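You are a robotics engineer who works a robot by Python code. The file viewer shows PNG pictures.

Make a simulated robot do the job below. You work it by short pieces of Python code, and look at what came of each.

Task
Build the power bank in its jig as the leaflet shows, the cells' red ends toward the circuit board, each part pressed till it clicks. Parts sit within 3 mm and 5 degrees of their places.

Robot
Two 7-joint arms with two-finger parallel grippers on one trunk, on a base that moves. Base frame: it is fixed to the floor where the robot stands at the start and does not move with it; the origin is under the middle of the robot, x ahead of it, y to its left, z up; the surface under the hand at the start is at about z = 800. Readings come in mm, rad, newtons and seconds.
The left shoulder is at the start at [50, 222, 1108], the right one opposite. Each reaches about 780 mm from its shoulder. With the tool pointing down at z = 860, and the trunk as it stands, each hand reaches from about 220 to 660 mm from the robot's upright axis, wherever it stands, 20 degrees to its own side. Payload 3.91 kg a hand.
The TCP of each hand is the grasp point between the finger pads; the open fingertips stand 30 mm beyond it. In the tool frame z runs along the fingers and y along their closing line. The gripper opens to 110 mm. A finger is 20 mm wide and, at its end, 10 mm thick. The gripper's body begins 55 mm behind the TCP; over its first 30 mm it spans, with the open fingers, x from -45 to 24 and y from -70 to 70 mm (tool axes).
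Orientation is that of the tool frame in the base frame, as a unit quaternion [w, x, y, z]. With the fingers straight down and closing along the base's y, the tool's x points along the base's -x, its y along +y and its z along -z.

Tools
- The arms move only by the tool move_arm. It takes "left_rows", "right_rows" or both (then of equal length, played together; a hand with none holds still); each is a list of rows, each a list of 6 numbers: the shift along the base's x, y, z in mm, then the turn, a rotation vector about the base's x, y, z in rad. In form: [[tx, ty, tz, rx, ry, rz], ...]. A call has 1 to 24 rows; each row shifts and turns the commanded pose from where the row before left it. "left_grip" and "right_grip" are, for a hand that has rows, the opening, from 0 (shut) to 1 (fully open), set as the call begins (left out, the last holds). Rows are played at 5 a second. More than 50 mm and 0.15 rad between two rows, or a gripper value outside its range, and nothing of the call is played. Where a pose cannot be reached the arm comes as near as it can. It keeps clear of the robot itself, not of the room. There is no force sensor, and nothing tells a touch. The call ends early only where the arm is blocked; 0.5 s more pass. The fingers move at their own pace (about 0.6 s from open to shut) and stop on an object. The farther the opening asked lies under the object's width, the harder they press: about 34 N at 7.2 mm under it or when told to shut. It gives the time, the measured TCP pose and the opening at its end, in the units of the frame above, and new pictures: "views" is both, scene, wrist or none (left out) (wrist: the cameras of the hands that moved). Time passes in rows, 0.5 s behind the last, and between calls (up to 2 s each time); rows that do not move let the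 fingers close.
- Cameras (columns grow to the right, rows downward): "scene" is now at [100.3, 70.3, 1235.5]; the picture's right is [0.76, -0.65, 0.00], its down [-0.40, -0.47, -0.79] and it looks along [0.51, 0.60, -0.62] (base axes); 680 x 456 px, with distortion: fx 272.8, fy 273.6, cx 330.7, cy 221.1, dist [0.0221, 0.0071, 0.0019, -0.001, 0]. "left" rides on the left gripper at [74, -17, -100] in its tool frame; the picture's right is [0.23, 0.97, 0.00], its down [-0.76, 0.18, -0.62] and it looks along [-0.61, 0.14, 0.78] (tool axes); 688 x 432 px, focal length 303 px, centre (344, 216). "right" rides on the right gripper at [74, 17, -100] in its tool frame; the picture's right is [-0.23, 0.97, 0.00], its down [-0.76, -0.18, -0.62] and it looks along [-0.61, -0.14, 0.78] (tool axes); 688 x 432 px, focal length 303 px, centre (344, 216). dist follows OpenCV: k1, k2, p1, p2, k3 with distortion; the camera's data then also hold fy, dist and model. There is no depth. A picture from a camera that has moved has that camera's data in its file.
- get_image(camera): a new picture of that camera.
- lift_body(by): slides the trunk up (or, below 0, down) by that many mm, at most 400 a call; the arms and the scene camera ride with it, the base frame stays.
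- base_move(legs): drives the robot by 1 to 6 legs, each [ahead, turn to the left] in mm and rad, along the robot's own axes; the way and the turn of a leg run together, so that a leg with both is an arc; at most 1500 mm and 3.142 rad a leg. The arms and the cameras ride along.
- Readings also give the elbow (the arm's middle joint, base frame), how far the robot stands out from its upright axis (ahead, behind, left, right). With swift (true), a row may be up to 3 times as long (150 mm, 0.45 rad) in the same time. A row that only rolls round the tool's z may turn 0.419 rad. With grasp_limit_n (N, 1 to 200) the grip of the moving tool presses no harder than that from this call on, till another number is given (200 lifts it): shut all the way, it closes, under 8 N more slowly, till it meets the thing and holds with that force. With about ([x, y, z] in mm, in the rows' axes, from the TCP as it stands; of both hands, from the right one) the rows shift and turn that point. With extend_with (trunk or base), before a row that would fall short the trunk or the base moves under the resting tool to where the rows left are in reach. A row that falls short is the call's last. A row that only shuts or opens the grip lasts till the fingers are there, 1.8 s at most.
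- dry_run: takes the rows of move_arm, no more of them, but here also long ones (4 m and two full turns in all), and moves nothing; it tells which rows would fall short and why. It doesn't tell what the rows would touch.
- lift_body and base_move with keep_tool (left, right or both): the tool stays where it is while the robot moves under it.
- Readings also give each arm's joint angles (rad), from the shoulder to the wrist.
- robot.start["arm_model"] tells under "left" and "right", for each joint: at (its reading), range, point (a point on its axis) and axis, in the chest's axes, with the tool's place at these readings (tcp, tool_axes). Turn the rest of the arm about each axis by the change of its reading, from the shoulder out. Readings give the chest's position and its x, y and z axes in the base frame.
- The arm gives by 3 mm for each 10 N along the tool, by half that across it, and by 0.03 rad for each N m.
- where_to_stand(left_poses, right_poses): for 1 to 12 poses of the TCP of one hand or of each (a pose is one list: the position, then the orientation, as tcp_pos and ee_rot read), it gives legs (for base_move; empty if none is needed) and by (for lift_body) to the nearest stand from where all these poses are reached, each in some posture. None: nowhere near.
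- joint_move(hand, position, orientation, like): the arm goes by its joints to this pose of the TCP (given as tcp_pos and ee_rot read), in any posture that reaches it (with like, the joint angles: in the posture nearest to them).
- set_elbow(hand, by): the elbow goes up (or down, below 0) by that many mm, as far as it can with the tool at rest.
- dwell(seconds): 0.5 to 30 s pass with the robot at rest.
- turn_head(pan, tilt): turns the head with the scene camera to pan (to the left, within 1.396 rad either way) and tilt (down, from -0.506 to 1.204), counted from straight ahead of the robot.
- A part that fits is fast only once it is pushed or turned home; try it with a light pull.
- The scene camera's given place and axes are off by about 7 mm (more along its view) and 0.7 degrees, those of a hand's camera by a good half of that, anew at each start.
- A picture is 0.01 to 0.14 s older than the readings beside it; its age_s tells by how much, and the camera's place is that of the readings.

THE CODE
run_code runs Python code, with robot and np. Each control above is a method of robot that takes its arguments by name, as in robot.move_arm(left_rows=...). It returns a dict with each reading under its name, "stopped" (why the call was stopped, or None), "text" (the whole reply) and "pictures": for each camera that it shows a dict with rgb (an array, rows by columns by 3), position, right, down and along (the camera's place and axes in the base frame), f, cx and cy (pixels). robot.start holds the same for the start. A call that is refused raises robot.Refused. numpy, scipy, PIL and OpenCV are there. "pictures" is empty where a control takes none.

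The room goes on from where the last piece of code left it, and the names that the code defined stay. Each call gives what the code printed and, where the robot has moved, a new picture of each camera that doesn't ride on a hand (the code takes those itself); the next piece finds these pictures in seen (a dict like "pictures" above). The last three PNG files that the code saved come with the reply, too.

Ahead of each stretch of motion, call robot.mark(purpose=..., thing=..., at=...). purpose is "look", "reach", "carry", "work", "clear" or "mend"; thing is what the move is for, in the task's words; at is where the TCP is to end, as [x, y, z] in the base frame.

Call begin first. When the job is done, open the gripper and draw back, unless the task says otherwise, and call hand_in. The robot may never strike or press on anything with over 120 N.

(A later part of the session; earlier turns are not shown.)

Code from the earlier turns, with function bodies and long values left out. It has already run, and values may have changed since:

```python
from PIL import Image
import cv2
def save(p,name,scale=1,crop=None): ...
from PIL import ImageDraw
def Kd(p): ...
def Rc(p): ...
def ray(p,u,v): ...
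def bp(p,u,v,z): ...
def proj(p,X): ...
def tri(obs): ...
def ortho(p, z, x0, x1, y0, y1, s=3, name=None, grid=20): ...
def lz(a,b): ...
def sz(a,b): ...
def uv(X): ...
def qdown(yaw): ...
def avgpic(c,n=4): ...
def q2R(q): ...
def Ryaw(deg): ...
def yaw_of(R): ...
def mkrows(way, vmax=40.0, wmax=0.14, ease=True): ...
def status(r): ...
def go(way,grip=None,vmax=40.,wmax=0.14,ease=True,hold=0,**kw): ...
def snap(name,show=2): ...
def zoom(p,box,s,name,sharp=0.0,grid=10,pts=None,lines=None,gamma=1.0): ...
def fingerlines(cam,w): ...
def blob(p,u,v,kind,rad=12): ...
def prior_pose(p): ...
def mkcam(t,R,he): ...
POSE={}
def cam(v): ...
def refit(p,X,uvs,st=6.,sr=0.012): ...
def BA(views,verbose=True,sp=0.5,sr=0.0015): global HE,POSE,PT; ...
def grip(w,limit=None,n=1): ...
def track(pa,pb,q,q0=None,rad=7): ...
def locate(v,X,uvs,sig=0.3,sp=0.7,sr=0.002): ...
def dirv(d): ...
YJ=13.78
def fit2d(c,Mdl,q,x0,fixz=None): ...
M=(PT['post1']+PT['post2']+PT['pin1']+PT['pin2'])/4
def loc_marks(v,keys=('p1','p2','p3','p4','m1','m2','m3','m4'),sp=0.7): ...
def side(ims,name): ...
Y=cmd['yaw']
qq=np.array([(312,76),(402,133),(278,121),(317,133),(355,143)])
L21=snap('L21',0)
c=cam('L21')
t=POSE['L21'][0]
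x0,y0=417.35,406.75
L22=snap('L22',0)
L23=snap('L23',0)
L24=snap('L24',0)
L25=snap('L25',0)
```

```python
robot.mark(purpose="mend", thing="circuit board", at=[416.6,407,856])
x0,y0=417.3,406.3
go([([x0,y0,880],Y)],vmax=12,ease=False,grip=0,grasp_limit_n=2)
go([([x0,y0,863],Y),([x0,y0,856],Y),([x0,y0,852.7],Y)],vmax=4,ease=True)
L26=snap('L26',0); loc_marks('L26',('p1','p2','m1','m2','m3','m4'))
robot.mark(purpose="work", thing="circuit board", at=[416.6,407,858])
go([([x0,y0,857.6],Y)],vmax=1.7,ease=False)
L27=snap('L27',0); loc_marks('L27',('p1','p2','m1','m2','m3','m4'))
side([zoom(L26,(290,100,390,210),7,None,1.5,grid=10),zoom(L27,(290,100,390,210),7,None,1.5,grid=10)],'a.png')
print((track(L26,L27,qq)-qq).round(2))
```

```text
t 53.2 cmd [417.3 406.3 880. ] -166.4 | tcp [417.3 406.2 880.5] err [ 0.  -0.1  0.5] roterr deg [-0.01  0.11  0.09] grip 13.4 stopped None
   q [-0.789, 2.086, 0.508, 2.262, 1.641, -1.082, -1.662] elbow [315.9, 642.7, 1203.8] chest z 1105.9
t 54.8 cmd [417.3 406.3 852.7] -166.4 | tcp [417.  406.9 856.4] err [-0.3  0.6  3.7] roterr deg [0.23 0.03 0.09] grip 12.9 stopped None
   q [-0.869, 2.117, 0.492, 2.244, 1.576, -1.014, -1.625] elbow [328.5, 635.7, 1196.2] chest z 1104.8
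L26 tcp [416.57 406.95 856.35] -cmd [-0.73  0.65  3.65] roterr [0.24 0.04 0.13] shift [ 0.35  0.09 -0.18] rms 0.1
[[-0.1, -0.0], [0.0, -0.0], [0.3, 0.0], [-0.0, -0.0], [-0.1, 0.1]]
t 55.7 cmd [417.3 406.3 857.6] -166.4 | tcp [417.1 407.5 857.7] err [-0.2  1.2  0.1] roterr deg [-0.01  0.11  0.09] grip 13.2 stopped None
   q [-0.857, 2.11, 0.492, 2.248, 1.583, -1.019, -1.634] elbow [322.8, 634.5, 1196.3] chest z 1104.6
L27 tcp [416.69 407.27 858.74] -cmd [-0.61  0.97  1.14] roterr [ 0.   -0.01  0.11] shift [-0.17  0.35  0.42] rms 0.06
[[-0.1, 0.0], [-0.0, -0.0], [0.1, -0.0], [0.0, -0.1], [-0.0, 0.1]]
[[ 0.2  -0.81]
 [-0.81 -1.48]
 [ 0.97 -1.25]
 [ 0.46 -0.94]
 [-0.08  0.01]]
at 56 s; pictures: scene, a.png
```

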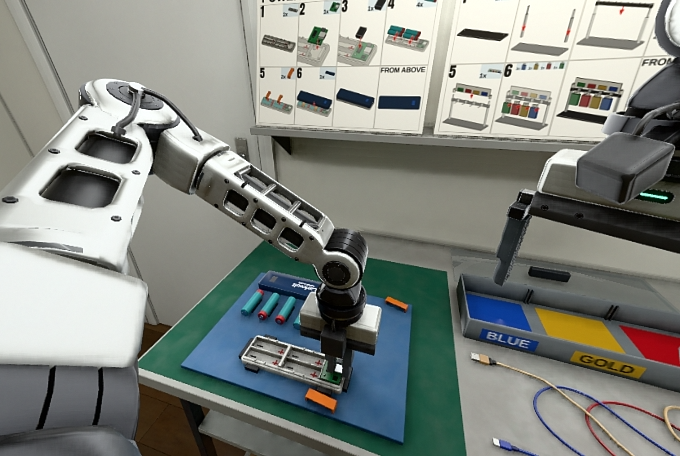

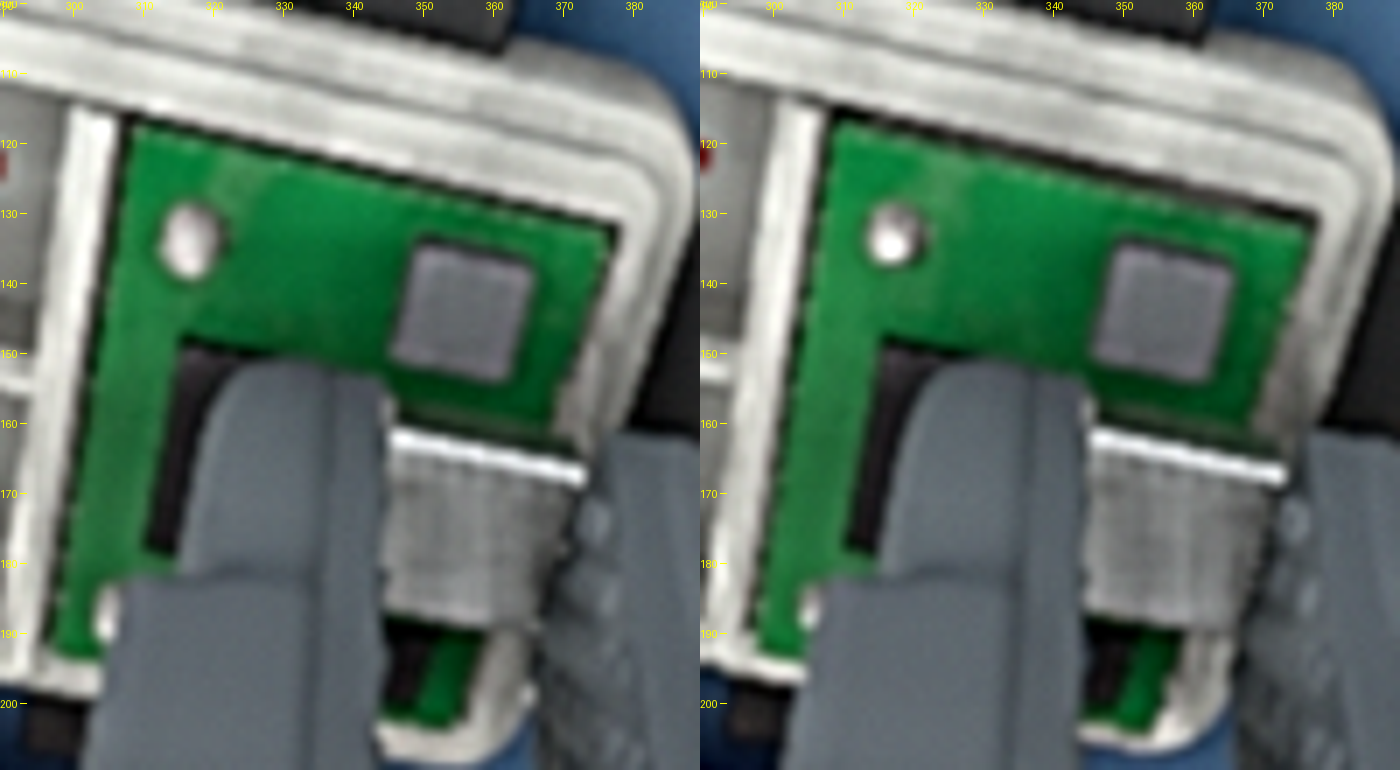

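```python
UJ=dirv(YJ);VJ=dirv(YJ+90)
O=np.r_[M[:2],0]   # shell frame: origin between the pegs, a across (+ far), b along (+ toward cells)
def J(a,b,z): return O+a*UJ+b*VJ+np.array([0,0,z])
def toJ(X): X=np.array(X); return np.stack([(X-O)@UJ,(X-O)@VJ,X[...,2]],-1).round(2)
def orthoJ(c,z,a0,a1,b0,b1,s=10,grid=5,sharp=1.0,gamma=1.0,rects=()):
    A=a1-(np.arange(int((a1-a0)*s))+.5)/s; B=b1-(np.arange(int((b1-b0)*s))+.5)/s
    Bm,Am=np.meshgrid(B,A)
    X=O+Am.reshape(-1,1)*UJ+Bm.reshape(-1,1)*VJ+np.array([0,0,z])
    q=proj(c,X).astype(np.float32)
    a=c['rgb'].astype(np.float32)
    if sharp: a=a+sharp*(a-cv2.GaussianBlur(a,(0,0),1.3))
    a=(255*(np.clip(a,0,255)/255)**gamma).astype(np.uint8)
    im=Image.fromarray(cv2.remap(a,q[:,0].reshape(Am.shape),q[:,1].reshape(Am.shape),cv2.INTER_CUBIC))
    d=ImageDraw.Draw(im)
    for x in np.arange(np.ceil(a0/grid)*grid,a1,grid):
        d.text((2,(a1-x)*s-5),'%d'%x,fill=(255,255,0))
        for y in np.arange(np.ceil(b0/grid)*grid,b1,grid):
            u,v=(b1-y)*s,(a1-x)*s; d.line([u-2,v,u+2,v],fill=(255,0,255));d.line([u,v-2,u,v+2],fill=(255,0,255))
    for y in np.arange(np.ceil(b0/grid)*grid,b1,grid): d.text(((b1-y)*s-8,2),'%d'%y,fill=(255,255,0))
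    for (p0,p1,q0,q1) in rects: d.rectangle([(b1-q1)*s,(a1-p1)*s,(b1-q0)*s,(a1-p0)*s],outline=(0,255,255))
    return im
side([orthoJ(cam(v),820.4,-30,30,-35,15,13,gamma=1.3) for v in ['L3','L5']],'a.png')
side([orthoJ(cam('L22'),822.5,-30,30,-35,15,13),orthoJ(cam('L23'),822.5,-30,30,-35,15,13)],'b.png')
side([orthoJ(cam('L21'),820.4,-30,30,-35,15,13),orthoJ(cam('L26'),822.5,-30,30,-35,15,13)],'c.png')
for n in ['A','B','C','l1','l2','l3','l4','dv1','dv2','m1','m2','m3','m4','p1','p2','p3','p4','post1','post2','pin1','pin2']: print(n,toJ(PT[n]))
```

```text
A [-20.63 -27.32 820.66]
B [ 20.54 -27.13 820.23]
C [ 20.48 146.11 820.43]
l1 [-15.92 -24.66 820.74]
l2 [-15.94 -19.61 820.38]
l3 [ 16.   -24.55 820.51]
l4 [ 16.1  -19.33 820.12]
dv1 [-20.69   7.11 823.1 ]
dv2 [ 20.62   7.54 822.22]
m1 [-11.26  64.18 810.9 ]
m2 [ 11.16  64.13 810.97]
m3 [-11.21 135.95 811.03]
m4 [ 11.14 136.   810.99]
p1 [-11.32  19.6  811.04]
p2 [ 11.12  19.62 810.89]
p3 [-11.39  91.23 812.04]
p4 [ 10.95  91.24 811.92]
post1 [-1.4550e+01 -1.0000e-02  8.2049e+02]
post2 [1.4470e+01 1.0000e-01 8.2021e+02]
pin1 [-1.4470e+01 -1.5000e-01  8.2641e+02]
pin2 [1.4550e+01 7.0000e-02 8.2583e+02]
at 56 s; pictures: a.png, b.png, c.png
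```

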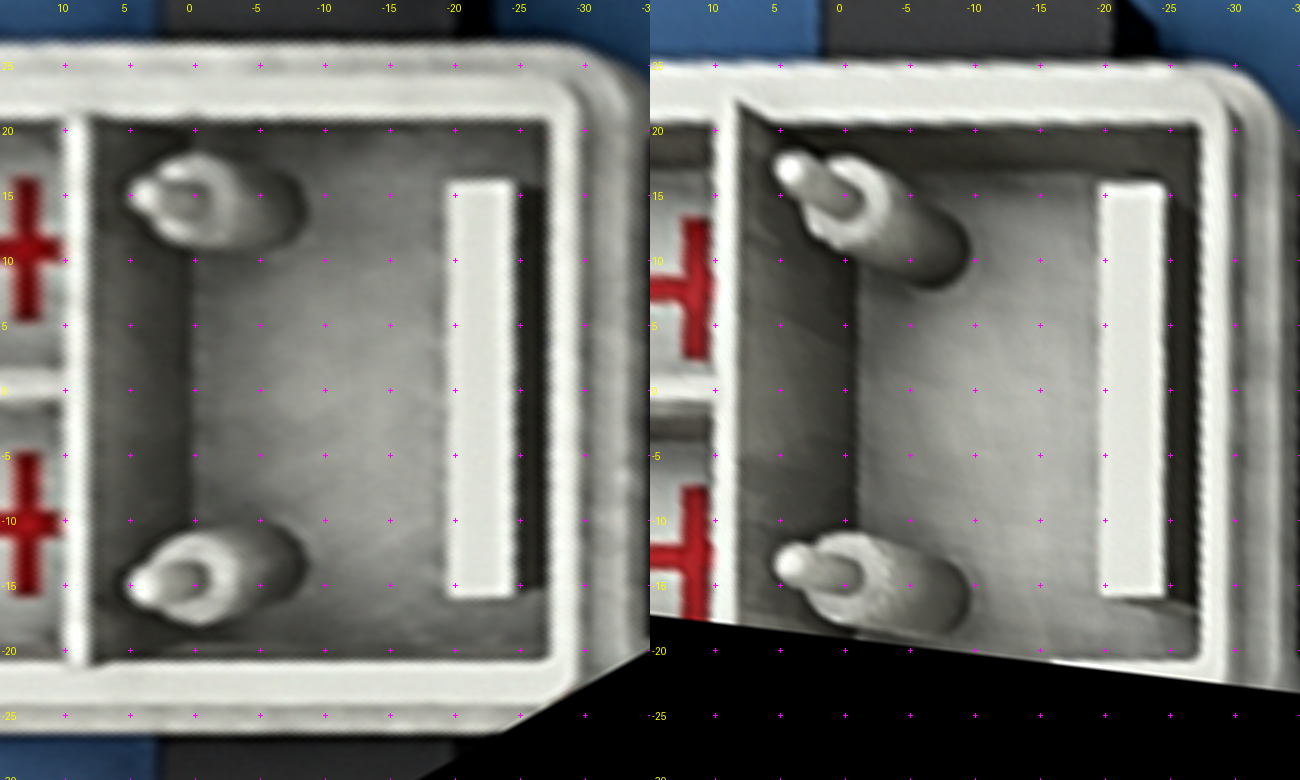

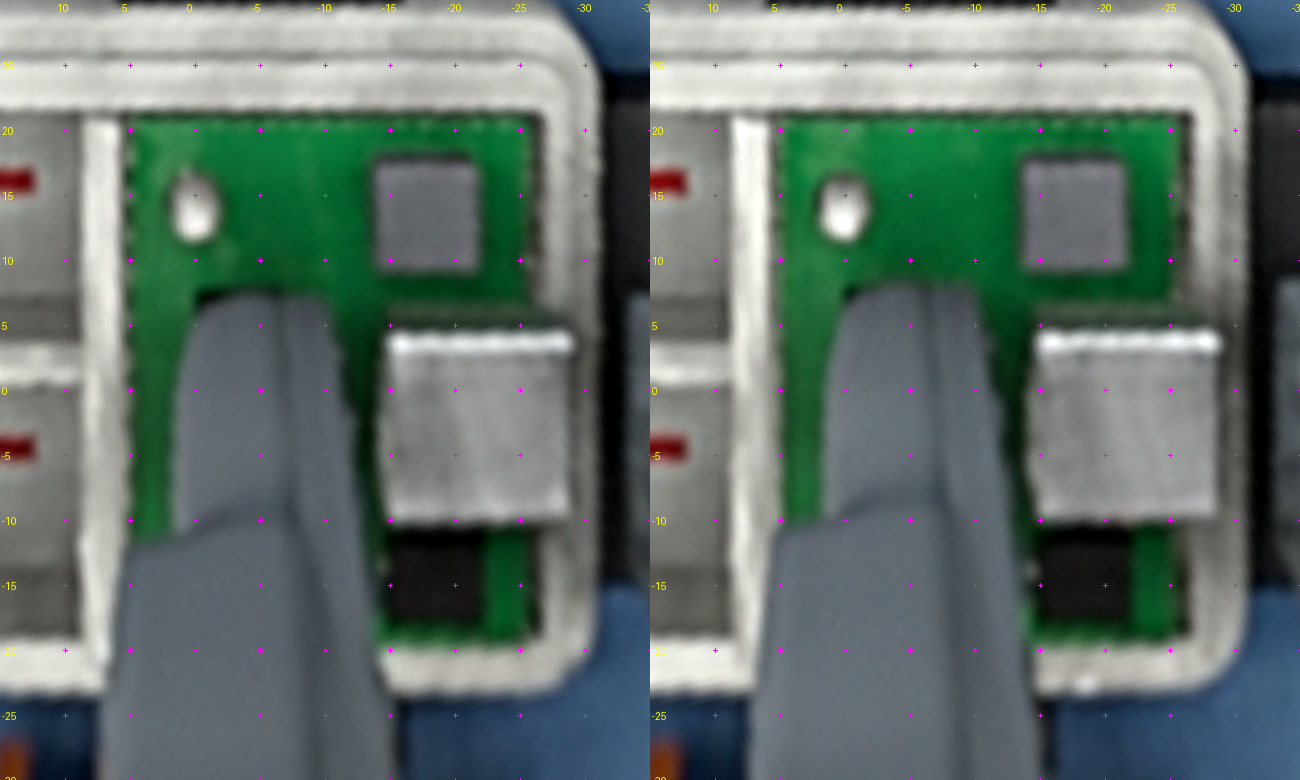

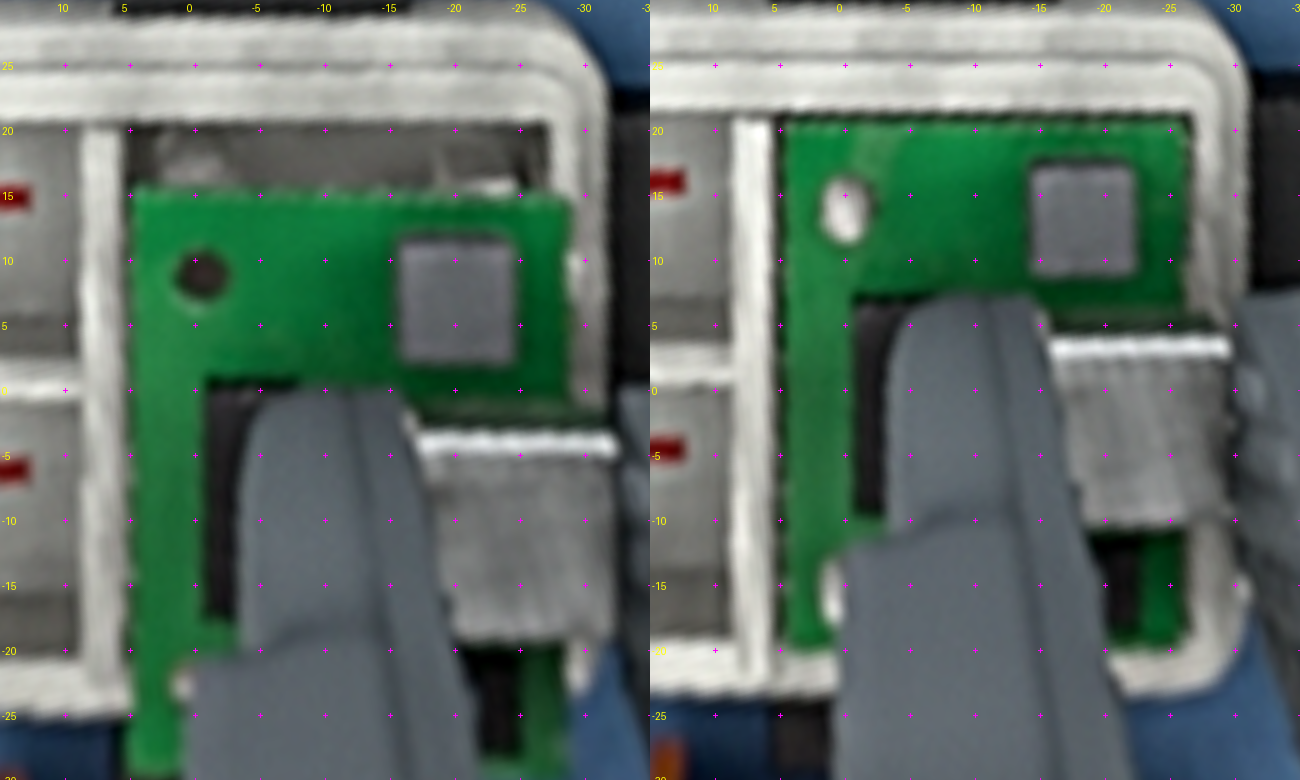

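```python
def og(v,z,a0,a1,b0,b1,s=10):
    return np.array(orthoJ(cam(v),z,a0,a1,b0,b1,s,grid=1000,sharp=0)).astype(np.float32)
def shift(v,w,z,box,ch=None):
    A=og(v,z,*box);B=og(w,z,*box)
    f=(lambda x:x.mean(2)) if ch is None else ch
    W=np.eye(2,3,dtype=np.float32)
    cc,W=cv2.findTransformECC(np.ascontiguousarray(f(A)[:,14:]),np.ascontiguousarray(f(B)[:,14:]),W,cv2.MOTION_TRANSLATION,(3,100,1e-6),None,1)
    return np.array([-W[1,2]/10,-W[0,2]/10]),cc
gr=lambda x:x[...,1]-(x[...,0]+x[...,2])/2
for v,tag in [('L9','0N'),('L10','27N'),('L11','pull'),('L13','35N'),('L14','pull'),('L15','25N'),('L16','pull'),('L18','27N'),('L19','pull'),('L20','pull'),('L22','0N free'),('L23','42N'),('L24','1N'),('L25','pull'),('L26','8N'),('L27','pull')]:
    s1,c1_=shift('L10',v,825.5,(7.5,18.5,-24,-10.5),gr)
    s2,c2_=shift('L10',v,811,(3,19,11,29.5))
    s3,c3_=shift('L10',v,820.4,(21.5,31,-36,-20))
    print(v,tag,'inductor',s1.round(2),'plus',s2.round(2),'corner',s3.round(2),round(c1_,3),'tcp',toJ(POSE[v][0]))
```

```text
L9 0N inductor [-0.09  0.06] plus [0.02 0.  ] corner [ 0.04 -0.  ] 0.999 tcp [-7.2000e-01 -2.1660e+01  8.5639e+02]
L10 27N inductor [0. 0.] plus [-0.  0.] corner [0. 0.] 1.0 tcp [ -0.98 -21.85 855.91]
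L11 pull inductor [-1.49 -0.32] plus [-0.03 -0.06] corner [-0.01 -0.19] 0.996 tcp [-7.6000e-01 -2.1510e+01  8.5916e+02]
L13 35N inductor [0.07 0.03] plus [0.03 0.01] corner [-0.01 -0.  ] 0.995 tcp [ -0.99 -21.94 855.52]
L14 pull inductor [-1.84 -0.19] plus [ 0.02 -0.06] corner [ 0.05 -0.2 ] 0.994 tcp [ -1.31 -21.47 858.65]
L15 25N inductor [0.03 0.06] plus [0.02 0.03] corner [-0.   -0.03] 0.997 tcp [ -0.92 -21.81 855.66]
L16 pull inductor [-0.66 -0.11] plus [ 0.   -0.09] corner [-0.05 -0.2 ] 0.997 tcp [-5.9000e-01 -2.1500e+01  8.5767e+02]
L18 27N inductor [0.   0.05] plus [0.01 0.03] corner [-0.01 -0.01] 0.99 tcp [ -0.91 -21.89 855.54]
L19 pull inductor [-0.37  0.02] plus [ 0.02 -0.06] corner [ 0.01 -0.15] 0.996 tcp [-5.3000e-01 -2.1480e+01  8.5709e+02]
L20 pull inductor [-2.03 -0.33] plus [0.01 0.03] corner [-0.05 -0.13] 0.992 tcp [-7.700e-01 -2.131e+01  8.604e+02]
L22 0N free inductor [-0.09  0.49] plus [ 0.01 -0.05] corner [ 0.01 -0.09] 0.957 tcp [-5.3000e-01 -2.1200e+01  8.5685e+02]
L23 42N inductor [0.03 0.61] plus [ 0.03 -0.  ] corner [-0.01  0.04] 0.958 tcp [ -0.94 -21.97 854.23]
L24 1N inductor [-0.2   0.07] plus [0.   0.01] corner [0.05 0.19] 0.98 tcp [-6.4000e-01 -2.0610e+01  8.5627e+02]
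L25 pull inductor [-1.09  0.37] plus [ 0.03 -0.07] corner [ 0.02 -0.15] 0.997 tcp [-5.9000e-01 -2.0990e+01  8.5844e+02]
L26 8N inductor [-0.35  0.01] plus [-0.01 -0.03] corner [-0.01 -0.04] 0.995 tcp [-8.0000e-01 -2.1750e+01  8.5635e+02]
L27 pull inductor [-1.3  -0.18] plus [-0.02 -0.03] corner [-0.07 -0.16] 0.997 tcp [-6.2000e-01 -2.1470e+01  8.5874e+02]
at 56 s; pictures: none, as the robot has not moved
```

```python
robot.mark(purpose="mend", thing="circuit board", at=[416.6,407,857])
go([([x0,y0,882],Y)],vmax=13,ease=False)
go([([x0,y0,864],Y),([x0,y0,855.9],Y)],vmax=6,ease=True)
grip(19,200)
L28=snap('L28',0); loc_marks('L28',('p1','p2','m1','m2','m3','m4'))
robot.mark(purpose="work", thing="circuit board", at=[416.6,407,859])
go([([x0,y0,863],Y)],vmax=8,ease=False)
go([([x0+0.5,y0+1.0,862],Y)],grip=0,ease=False,hold=1)
go([([x0+0.5,y0+1.0,853],Y)],vmax=3,ease=False,hold=1)
L29=snap('L29',0); loc_marks('L29',('p1','p2','m1','m2','m3','m4'))
side([orthoJ(cam('L28'),822.3,-30,30,-35,15,13),orthoJ(cam('L29'),822.3,-30,30,-35,15,13)],'a.png')
```

```text
t 56.5 cmd [417.3 406.3 882. ] -166.4 | tcp [417.4 406.7 883.2] err [0.1 0.4 1.2] roterr deg [-0.11 -0.01  0.09] grip 13.2 stopped None
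   q [-0.773, 2.086, 0.503, 2.264, 1.653, -1.086, -1.665] elbow [315.7, 641.7, 1204.9] chest z 1104.6
t 57.8 cmd [417.3 406.3 855.9] -166.4 | tcp [417.4 406.2 856.1] err [ 0.1 -0.1  0.2] roterr deg [0.   0.   0.09] grip 13.2 stopped None
   q [-0.878, 2.103, 0.506, 2.246, 1.569, -1.023, -1.627] elbow [326.7, 635.1, 1196.3] chest z 1107.4
t 58.4 cmd [417.3 406.3 855.9] -166.4 | tcp [417.4 406.2 856.2] err [ 0.1 -0.1  0.3] roterr deg [0.   0.   0.09] grip 19.2 stopped None
   q [-0.878, 2.103, 0.506, 2.246, 1.569, -1.023, -1.627] elbow [326.7, 635.1, 1196.3] chest z 1107.4
L28 tcp [416.73 407.22 856.96] -cmd [-0.57  0.92  1.06] roterr [ 0.07 -0.01  0.11] shift [-0.88  0.72  0.28] rms 0.08
[[-0.2, -0.0], [0.1, -0.0], [-0.0, -0.1], [0.1, 0.0], [-0.0, 0.1]]
t 59.0 cmd [417.3 406.3 863. ] -166.4 | tcp [416.2 406.4 863.7] err [-1.1  0.1  0.7] roterr deg [0.   0.   0.09] grip 19.2 stopped None
   q [-0.853, 2.096, 0.508, 2.255, 1.588, -1.042, -1.634] elbow [323.2, 640.3, 1198.8] chest z 1107.4
t 59.5 cmd [417.8 407.3 862. ] -166.4 | tcp [418.1 408.  861.7] err [ 0.3  0.7 -0.3] roterr deg [0.   0.   0.09] grip 0.0 stopped None
   q [-0.857, 2.096, 0.506, 2.246, 1.588, -1.04, -1.641] elbow [325.3, 636.5, 1198.5] chest z 1107.4
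t 60.4 cmd [417.8 407.3 853. ] -166.4 | tcp [417.4 406.9 858.5] err [-0.4 -0.4  5.5] roterr deg [ 0.03 -0.23 -0.03] grip 0.0 stopped None
   q [-0.871, 2.101, 0.503, 2.243, 1.574, -1.025, -1.635] elbow [324.6, 637.1, 1195.0] chest z 1108.5
L29 tcp [417.53 407.85 858.95] -cmd [-0.27  0.55  5.95] roterr [-0.03 -0.24  0.11] shift [0.14 1.16 0.51] rms 0.05
[[0.1, 0.0], [-0.0, 0.0], [-0.1, -0.0], [-0.1, -0.1], [0.0, 0.1]]
at 60 s; pictures: scene, a.png
```

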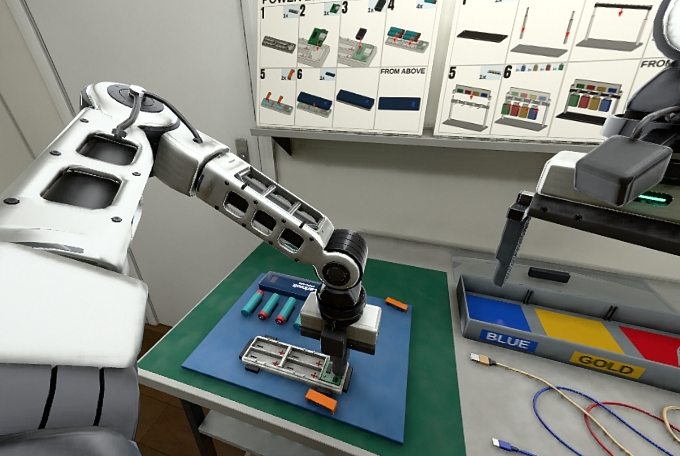

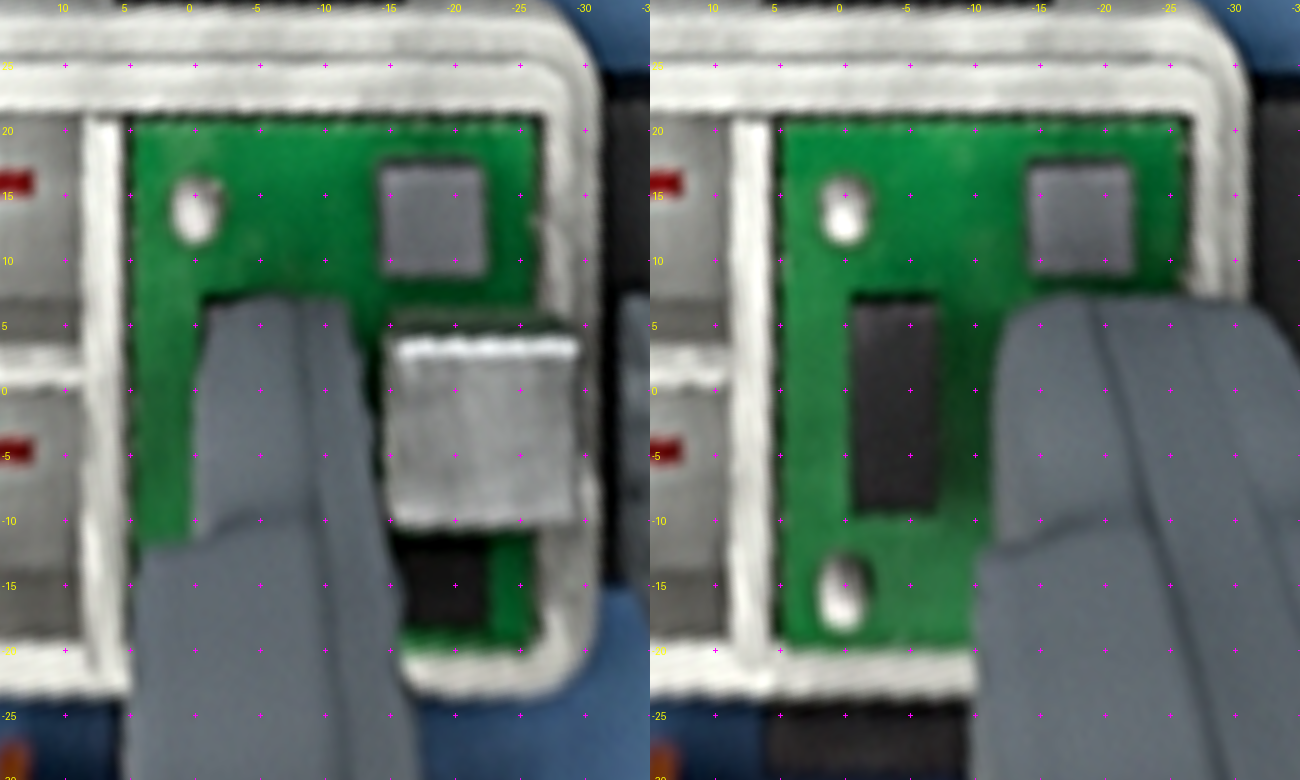

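```python
go([([x0+0.3,y0+1.0,862],Y)],vmax=5,ease=False)
pb=np.array([x0,y0,0])+1.3*VJ
go([([pb[0],pb[1],861.5],Y)],grip=20,ease=False,hold=1)
go([([pb[0],pb[1],856.0],Y)],vmax=3,ease=False)
L30=snap('L30',0); loc_marks('L30',('p1','p2','m1','m2','m3','m4'))
grip(0,1.0)
L31=snap('L31',0); loc_marks('L31',('p1','p2','m1','m2','m3','m4'))
def pcbshift(v,w):
    s1,c1_=shift(v,w,825.5,(8.5,19.5,-24.5,-11.5),gr); s2,c2_=shift(v,w,822.3,(10,20,-5,5.4),gr)
    print(v,w,'inductor',s1.round(2),round(c1_,3),'hole',s2.round(2),round(c2_,3))
pcbshift('L28','L29');pcbshift('L29','L30');pcbshift('L30','L31')
side([orthoJ(cam('L30'),822.3,-30,30,-35,15,13),orthoJ(cam('L31'),822.3,-30,30,-35,15,13)],'a.png')
```

```text
t 61.2 cmd [417.6 407.3 862. ] -166.4 | tcp [417.1 407.9 862.5] err [-0.5  0.6  0.5] roterr deg [-0.01  0.11  0.2 ] grip 0.0 stopped None
   q [-0.852, 2.096, 0.503, 2.251, 1.588, -1.04, -1.639] elbow [321.8, 639.2, 1198.0] chest z 1106.3
t 62.0 cmd [417.  407.6 861.5] -166.4 | tcp [417.1 407.8 862.7] err [0.1 0.2 1.2] roterr deg [-0.01  0.11  0.2 ] grip 20.1 stopped None
   q [-0.852, 2.096, 0.503, 2.251, 1.588, -1.038, -1.639] elbow [321.8, 639.2, 1198.0] chest z 1106.4
t 62.8 cmd [417.  407.6 856. ] -166.4 | tcp [416.7 408.7 856.2] err [-0.3  1.1  0.2] roterr deg [0.  0.  0.2] grip 20.1 stopped None
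   q [-0.871, 2.101, 0.497, 2.246, 1.571, -1.021, -1.632] elbow [323.4, 633.6, 1194.2] chest z 1106.4
L30 tcp [416.52 408.69 856.91] -cmd [-0.47  1.12  0.91] roterr [-0.01 -0.06  0.22] shift [-0.16 -0.    0.07] rms 0.05
[[0.0, -0.0], [0.1, 0.1], [-0.1, -0.0], [-0.0, -0.0], [0.0, 0.0]]
t 64.4 cmd [417.  407.6 856. ] -166.4 | tcp [416.5 408.5 856.3] err [-0.5  0.9  0.3] roterr deg [-0.11 -0.01  0.2 ] grip 13.2 stopped None
   q [-0.871, 2.101, 0.497, 2.246, 1.571, -1.021, -1.632] elbow [323.4, 633.6, 1194.2] chest z 1106.4
L31 tcp [416.67 407.86 857.09] -cmd [-0.32  0.3   1.09] roterr [-0.06 -0.05  0.18] shift [ 0.16 -0.62  0.18] rms 0.08
[[0.0, -0.1], [0.1, 0.1], [-0.2, -0.1], [0.0, -0.0], [0.0, 0.0]]
L28 L29 inductor [0.14 0.12] 0.948 hole [-0.03  0.04] 0.971
L29 L30 inductor [-0.21  0.17] 0.962 hole [-0.19  0.05] 0.967
L30 L31 inductor [-0.07  0.28] 0.993 hole [-0.01 -0.03] 0.917
at 64 s; pictures: scene, a.png
```

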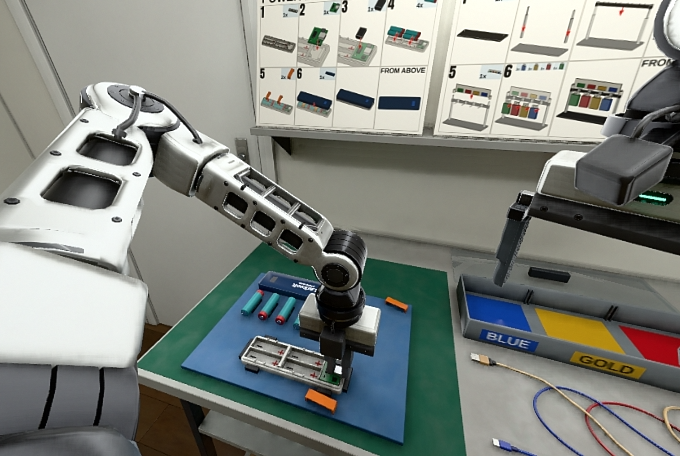

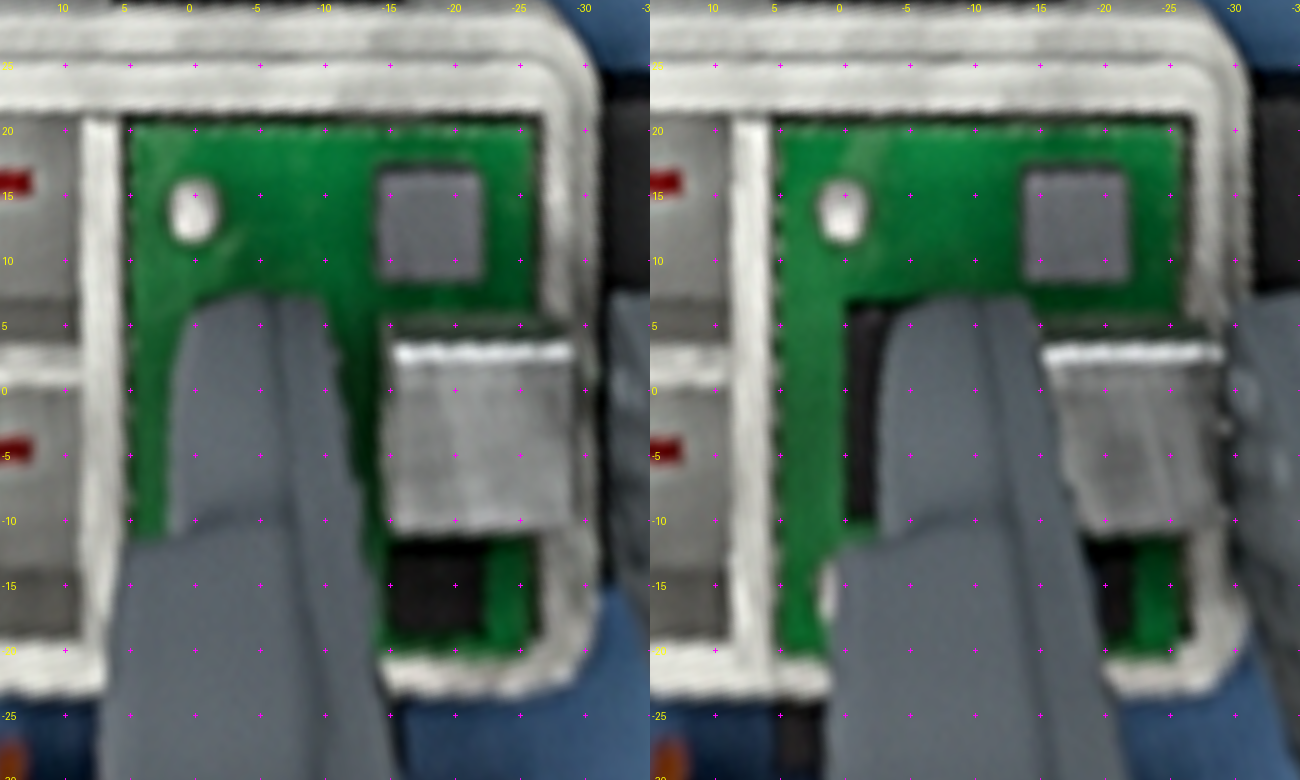

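```python
robot.mark(purpose="mend", thing="circuit board", at=[416.6,407,855])
go([([x0,y0+0.3,855.6],Y)],ease=False,grip=0,grasp_limit_n=25)
L32=snap('L32',0); loc_marks('L32',('p1','p2','m1','m2','m3','m4'))
go([([x0,y0+0.2,865],Y),([x0,y0+0.2,935],Y)],vmax=30)
go([([x0,y0+0.2,866],Y)],vmax=25)
L33=snap('L33',0); loc_marks('L33',('p1','p2','m1','m2','m3','m4'))
c=cam('L33');t=POSE['L33'][0]
hh=blob(L33,317.9,131.9,'hole',7);print(hh,'hole',bp(c,*hh,t[2]-34),'pin',PT['pin2'])
zoom(L33,(280,95,400,215),8,'a.png',1.5,grid=5,pts=[hh,(309.75,116.1),(296.5,193.75),(354.75,204.25),(376.4,131.75)])
```

```text
t 65.1 cmd [417.3 406.6 855.6] -166.4 | tcp [418.3 406.5 855.9] err [ 1.  -0.1  0.3] roterr deg [0.  0.  0.2] grip 12.4 stopped None
   q [-0.874, 2.105, 0.501, 2.244, 1.573, -1.019, -1.63] elbow [326.9, 637.0, 1197.4] chest z 1106.4
L32 tcp [417.12 407.31 856.96] -cmd [-0.18  0.71  1.36] roterr [0.   0.02 0.11] shift [-0.67  0.81  0.54] rms 0.06
[[0.0, 0.0], [-0.1, 0.0], [-0.0, -0.1], [0.1, 0.0], [-0.1, 0.0]]
t 66.1 cmd [417.3 406.5 935. ] -166.4 | tcp [415.5 406.7 935.2] err [-1.8  0.2  0.2] roterr deg [-0.11 -0.01  0.2 ] grip 12.4 stopped None
   q [-0.623, 2.051, 0.553, 2.271, 1.798, -1.232, -1.721] elbow [294.9, 651.2, 1216.0] chest z 1106.4
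t 67.2 cmd [417.3 406.5 866. ] -166.4 | tcp [417.4 407.  865.5] err [ 0.1  0.5 -0.5] roterr deg [0.  0.  0.2] grip 12.4 stopped None
   q [-0.85, 2.098, 0.506, 2.253, 1.592, -1.04, -1.637] elbow [322.1, 637.9, 1198.4] chest z 1109.4
L33 tcp [416.35 406.62 866.5 ] -cmd [-0.95  0.12  0.5 ] roterr [-0.04  0.01  0.1 ] shift [-0.99 -0.09  0.48] rms 0.07
[[-0.1, 0.1], [-0.1, 0.1], [-0.0, -0.1], [0.2, -0.0], [0.0, -0.0], [-0.1, 0.0]]
(np.float64(317.7), np.float64(133.19)) hole [425.97398691 430.74184387 832.49824044] pin [426.2941442  431.79783089 825.8314413 ]
at 67 s; pictures: scene, a.png
```

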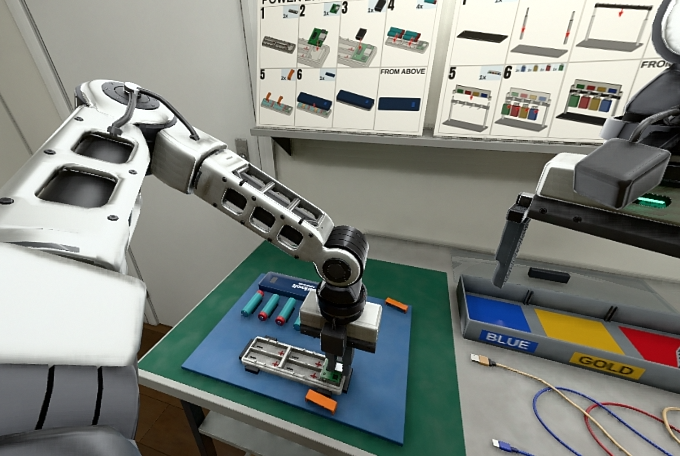

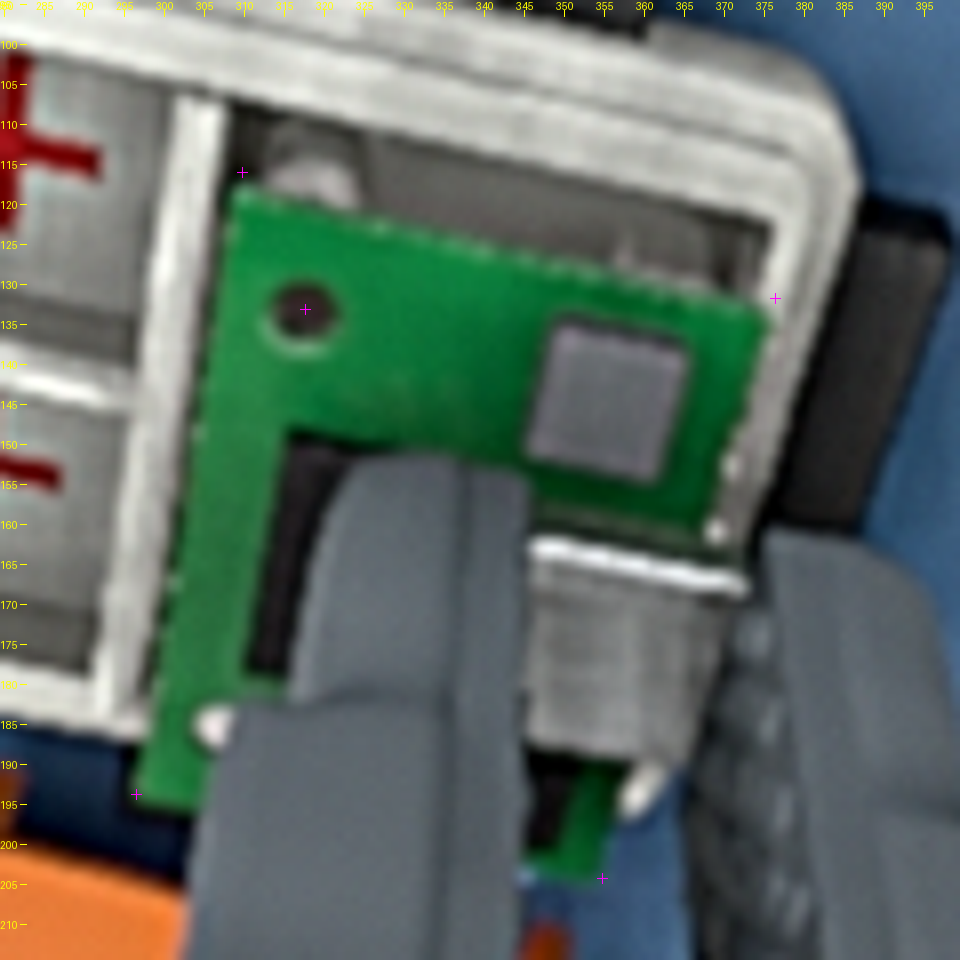

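```python
x0,y0=417.7,407.2
go([([x0,y0,863.5],Y),([x0,y0,853],Y)],vmax=4,ease=False)
L34=snap('L34',0); loc_marks('L34',('p1','p2','m1','m2','m3','m4'))
if POSE['L34'][0][2]<857.5:
    robot.mark(purpose="work", thing="circuit board", at=[416.6,407,855])
    go([([x0,y0,835],Y)],vmax=4,ease=False,hold=2)
    L35=snap('L35',0); loc_marks('L35',('p1','p2','m1','m2','m3','m4'))
    pcbshift('L34','L35');pcbshift('L10','L35')
    side([orthoJ(cam('L34'),822.3,-30,30,-35,15,13),orthoJ(cam('L35'),822.3,-30,30,-35,15,13)],'a.png')
```

```text
t 68.2 cmd [417.7 407.2 853. ] -166.4 | tcp [417.7 406.  854.6] err [ 0.  -1.2  1.6] roterr deg [ 0.01 -0.11  0.2 ] grip 12.4 stopped None
   q [-0.881, 2.108, 0.497, 2.241, 1.566, -1.012, -1.628] elbow [326.6, 634.2, 1200.3] chest z 1109.6
L34 tcp [417.05 407.71 856.43] -cmd [-0.65  0.51  3.43] roterr [ 0.04 -0.07  0.06] shift [0.01 0.75 0.72] rms 0.05
[[-0.0, 0.1], [-0.0, -0.0], [-0.1, -0.0], [0.1, -0.0], [-0.0, -0.0]]
t 69.6 cmd [417.7 407.2 835. ] -166.4 | tcp [417.6 405.4 853.8] err [-0.1 -1.8 18.8] roterr deg [ 0.99 -0.57  0.09] grip 12.4 stopped None
   q [-0.901, 2.135, 0.501, 2.234, 1.553, -1.007, -1.607] elbow [331.4, 627.0, 1198.4] chest z 1109.7
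L35 tcp [416.86 407.07 854.55] -cmd [-0.84 -0.13 19.55] roterr [ 0.99 -0.48 -0.  ] shift [-0.44  0.65  0.22] rms 0.05
[[-0.1, -0.0], [0.0, 0.1], [-0.0, -0.1], [0.1, -0.0], [-0.0, 0.0]]
L34 L35 inductor [ 0.03 -0.15] 0.991 hole [-0.1  -0.09] 0.99
L10 L35 inductor [-0.02  0.35] 0.973 hole [-0.09  0.17] 0.99
at 70 s; pictures: scene, a.png
```

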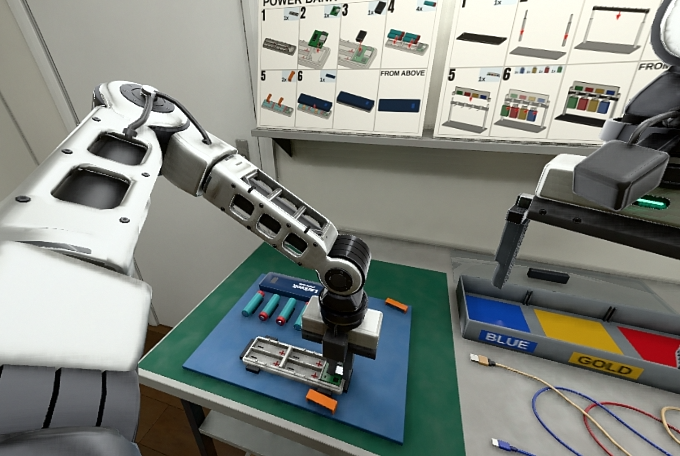

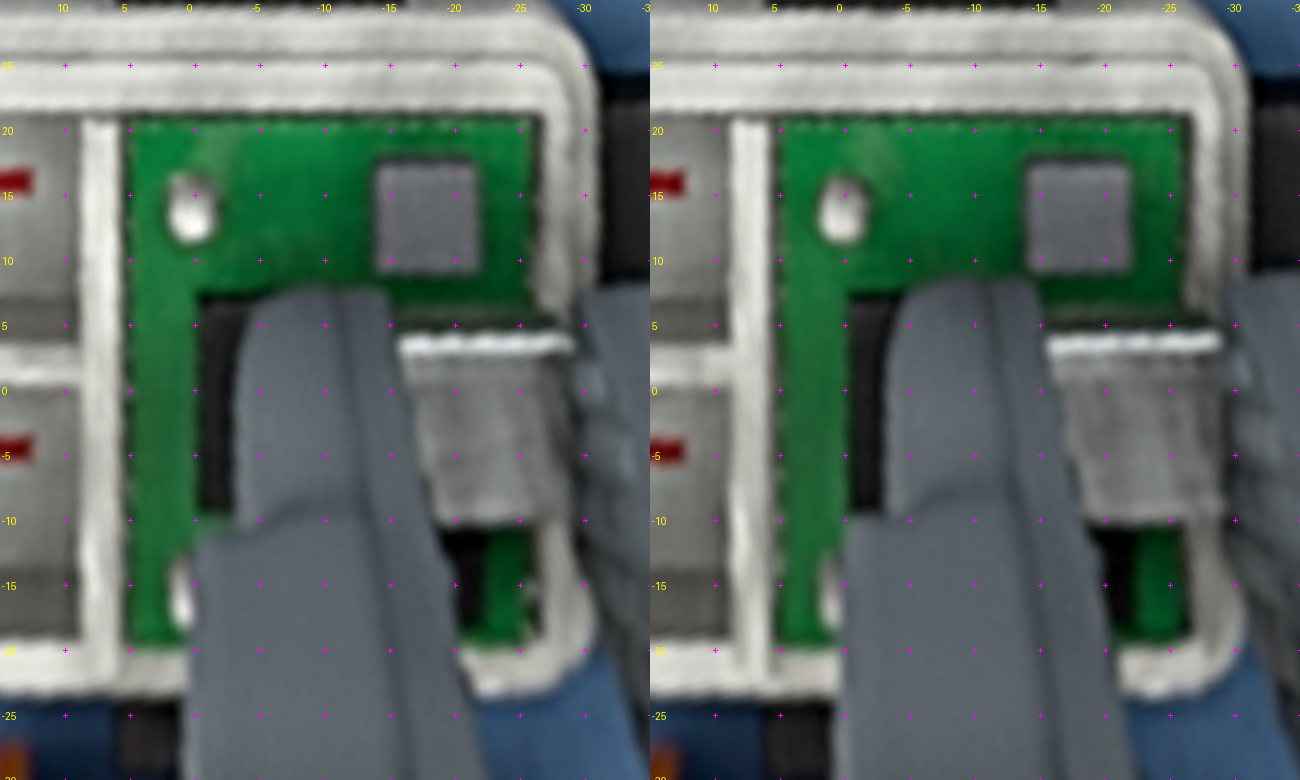

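```python
go([([x0,y0,854.5],Y)],vmax=6,ease=False)
L36=snap('L36',0); loc_marks('L36',('p1','p2','m1','m2','m3','m4'))
go([([x0,y0,856.1],Y)],vmax=1,ease=False)
L37=snap('L37',0); loc_marks('L37',('p1','p2','m1','m2','m3','m4'))
pcbshift('L35','L36');pcbshift('L35','L37')
side([orthoJ(cam('L36'),822.3,-30,30,-35,15,13),orthoJ(cam('L37'),822.3,-30,30,-35,15,13)],'a.png')
```

```text
t 70.7 cmd [417.7 407.2 854.5] -166.4 | tcp [417.7 408.8 855.4] err [0.  1.6 0.9] roterr deg [ 0.01 -0.11  0.09] grip 12.4 stopped None
   q [-0.874, 2.11, 0.492, 2.243, 1.567, -1.011, -1.627] elbow [330.4, 633.2, 1199.0] chest z 1108.4
L36 tcp [417.06 408.19 856.27] -cmd [-0.64  0.99  1.77] roterr [ 0.02 -0.09  0.11] shift [-0.74 -0.14  0.83] rms 0.04
[[-0.1, 0.0], [0.0, 0.0], [0.0, -0.0], [0.1, -0.0], [-0.1, 0.0]]
t 71.2 cmd [417.7 407.2 856.1] -166.4 | tcp [417.6 409.  855.9] err [-0.1  1.8 -0.2] roterr deg [0.   0.   0.09] grip 12.4 stopped None
   q [-0.874, 2.108, 0.492, 2.243, 1.571, -1.012, -1.632] elbow [325.8, 633.5, 1198.2] chest z 1108.8
L37 tcp [417.03 408.14 856.72] -cmd [-0.67  0.94  0.62] roterr [0.   0.03 0.1 ] shift [ 0.46 -0.55  0.13] rms 0.04
[[0.1, -0.0], [-0.0, -0.0], [-0.0, -0.0], [0.1, -0.0], [-0.0, 0.1]]
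L35 L36 inductor [-0.4   0.36] 0.995 hole [0.03 0.09] 0.972
L35 L37 inductor [-0.62  0.26] 0.992 hole [-0.04  0.14] 0.946
at 71 s; pictures: scene, a.png
```

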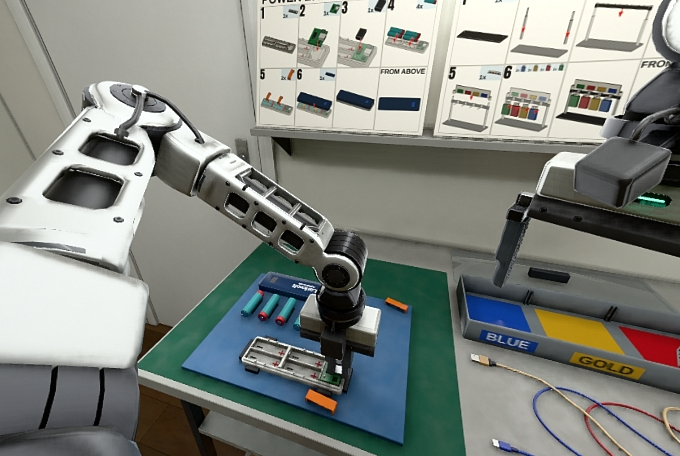

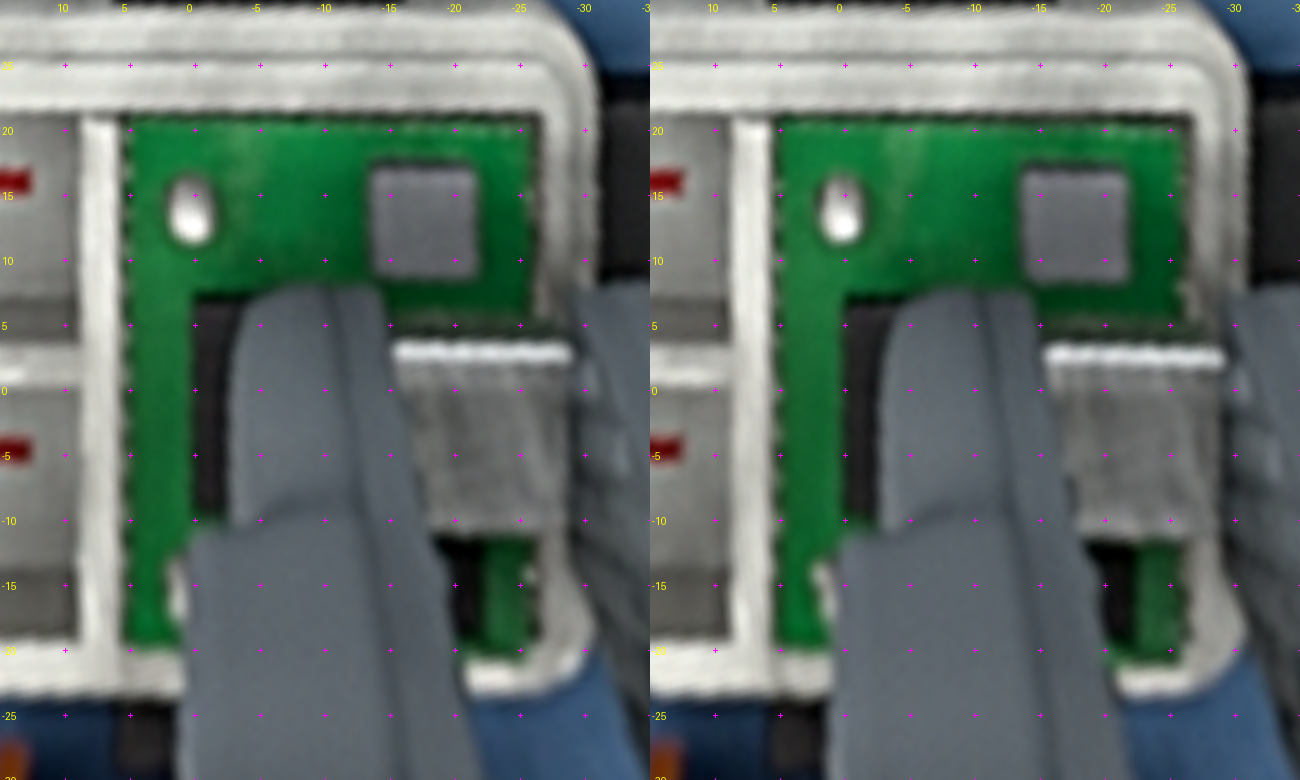

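```python
robot.mark(purpose="mend", thing="circuit board", at=[416.6,407,857])
x0,y0=417.55,406.7
go([([x0,y0,866],Y),([x0,y0,890],Y)],vmax=17,ease=False)
go([([x0,y0,864],Y)],vmax=12,ease=False)
L38=snap('L38',0); loc_marks('L38',('p1','p2','m1','m2','m3','m4'))
c=cam('L38');t=POSE['L38'][0]
hh=blob(L38,317.9,133,'hole',7);print(hh,'hole',bp(c,*hh,t[2]-34),'pin',PT['pin2'])
zoom(L38,(280,95,400,215),8,'a.png',1.5,grid=5,pts=[hh,(309.75,116.1),(296.5,193.75),(354.75,204.25),(376.4,131.75)])
```

```text
t 72.1 cmd [417.6 406.7 890. ] -166.4 | tcp [417.6 407.4 890.9] err [0.1 0.7 0.9] roterr deg [ 0.    0.   -0.03] grip 12.5 stopped None
   q [-0.761, 2.08, 0.51, 2.264, 1.667, -1.101, -1.676] elbow [311.9, 643.4, 1209.4] chest z 1108.9
t 73.1 cmd [417.6 406.7 864. ] -166.4 | tcp [419.5 407.6 863.4] err [ 1.9  0.9 -0.6] roterr deg [0.   0.   0.09] grip 12.5 stopped None
   q [-0.841, 2.108, 0.489, 2.25, 1.595, -1.026, -1.641] elbow [326.4, 637.3, 1205.5] chest z 1108.9
L38 tcp [416.98 407.14 865.07] -cmd [-0.57  0.44  1.07] roterr [0.01 0.   0.07] shift [-1.26 -0.09  0.85] rms 0.09
[[-0.1, 0.0], [-0.1, 0.1], [0.1, -0.0], [0.1, -0.0], [0.1, 0.0], [-0.2, -0.0]]
(np.float64(318.5), np.float64(133.9)) hole [426.46651875 430.82728393 831.07061277] pin [426.2941442  431.79783089 825.8314413 ]
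at 73 s; pictures: scene, a.png
```

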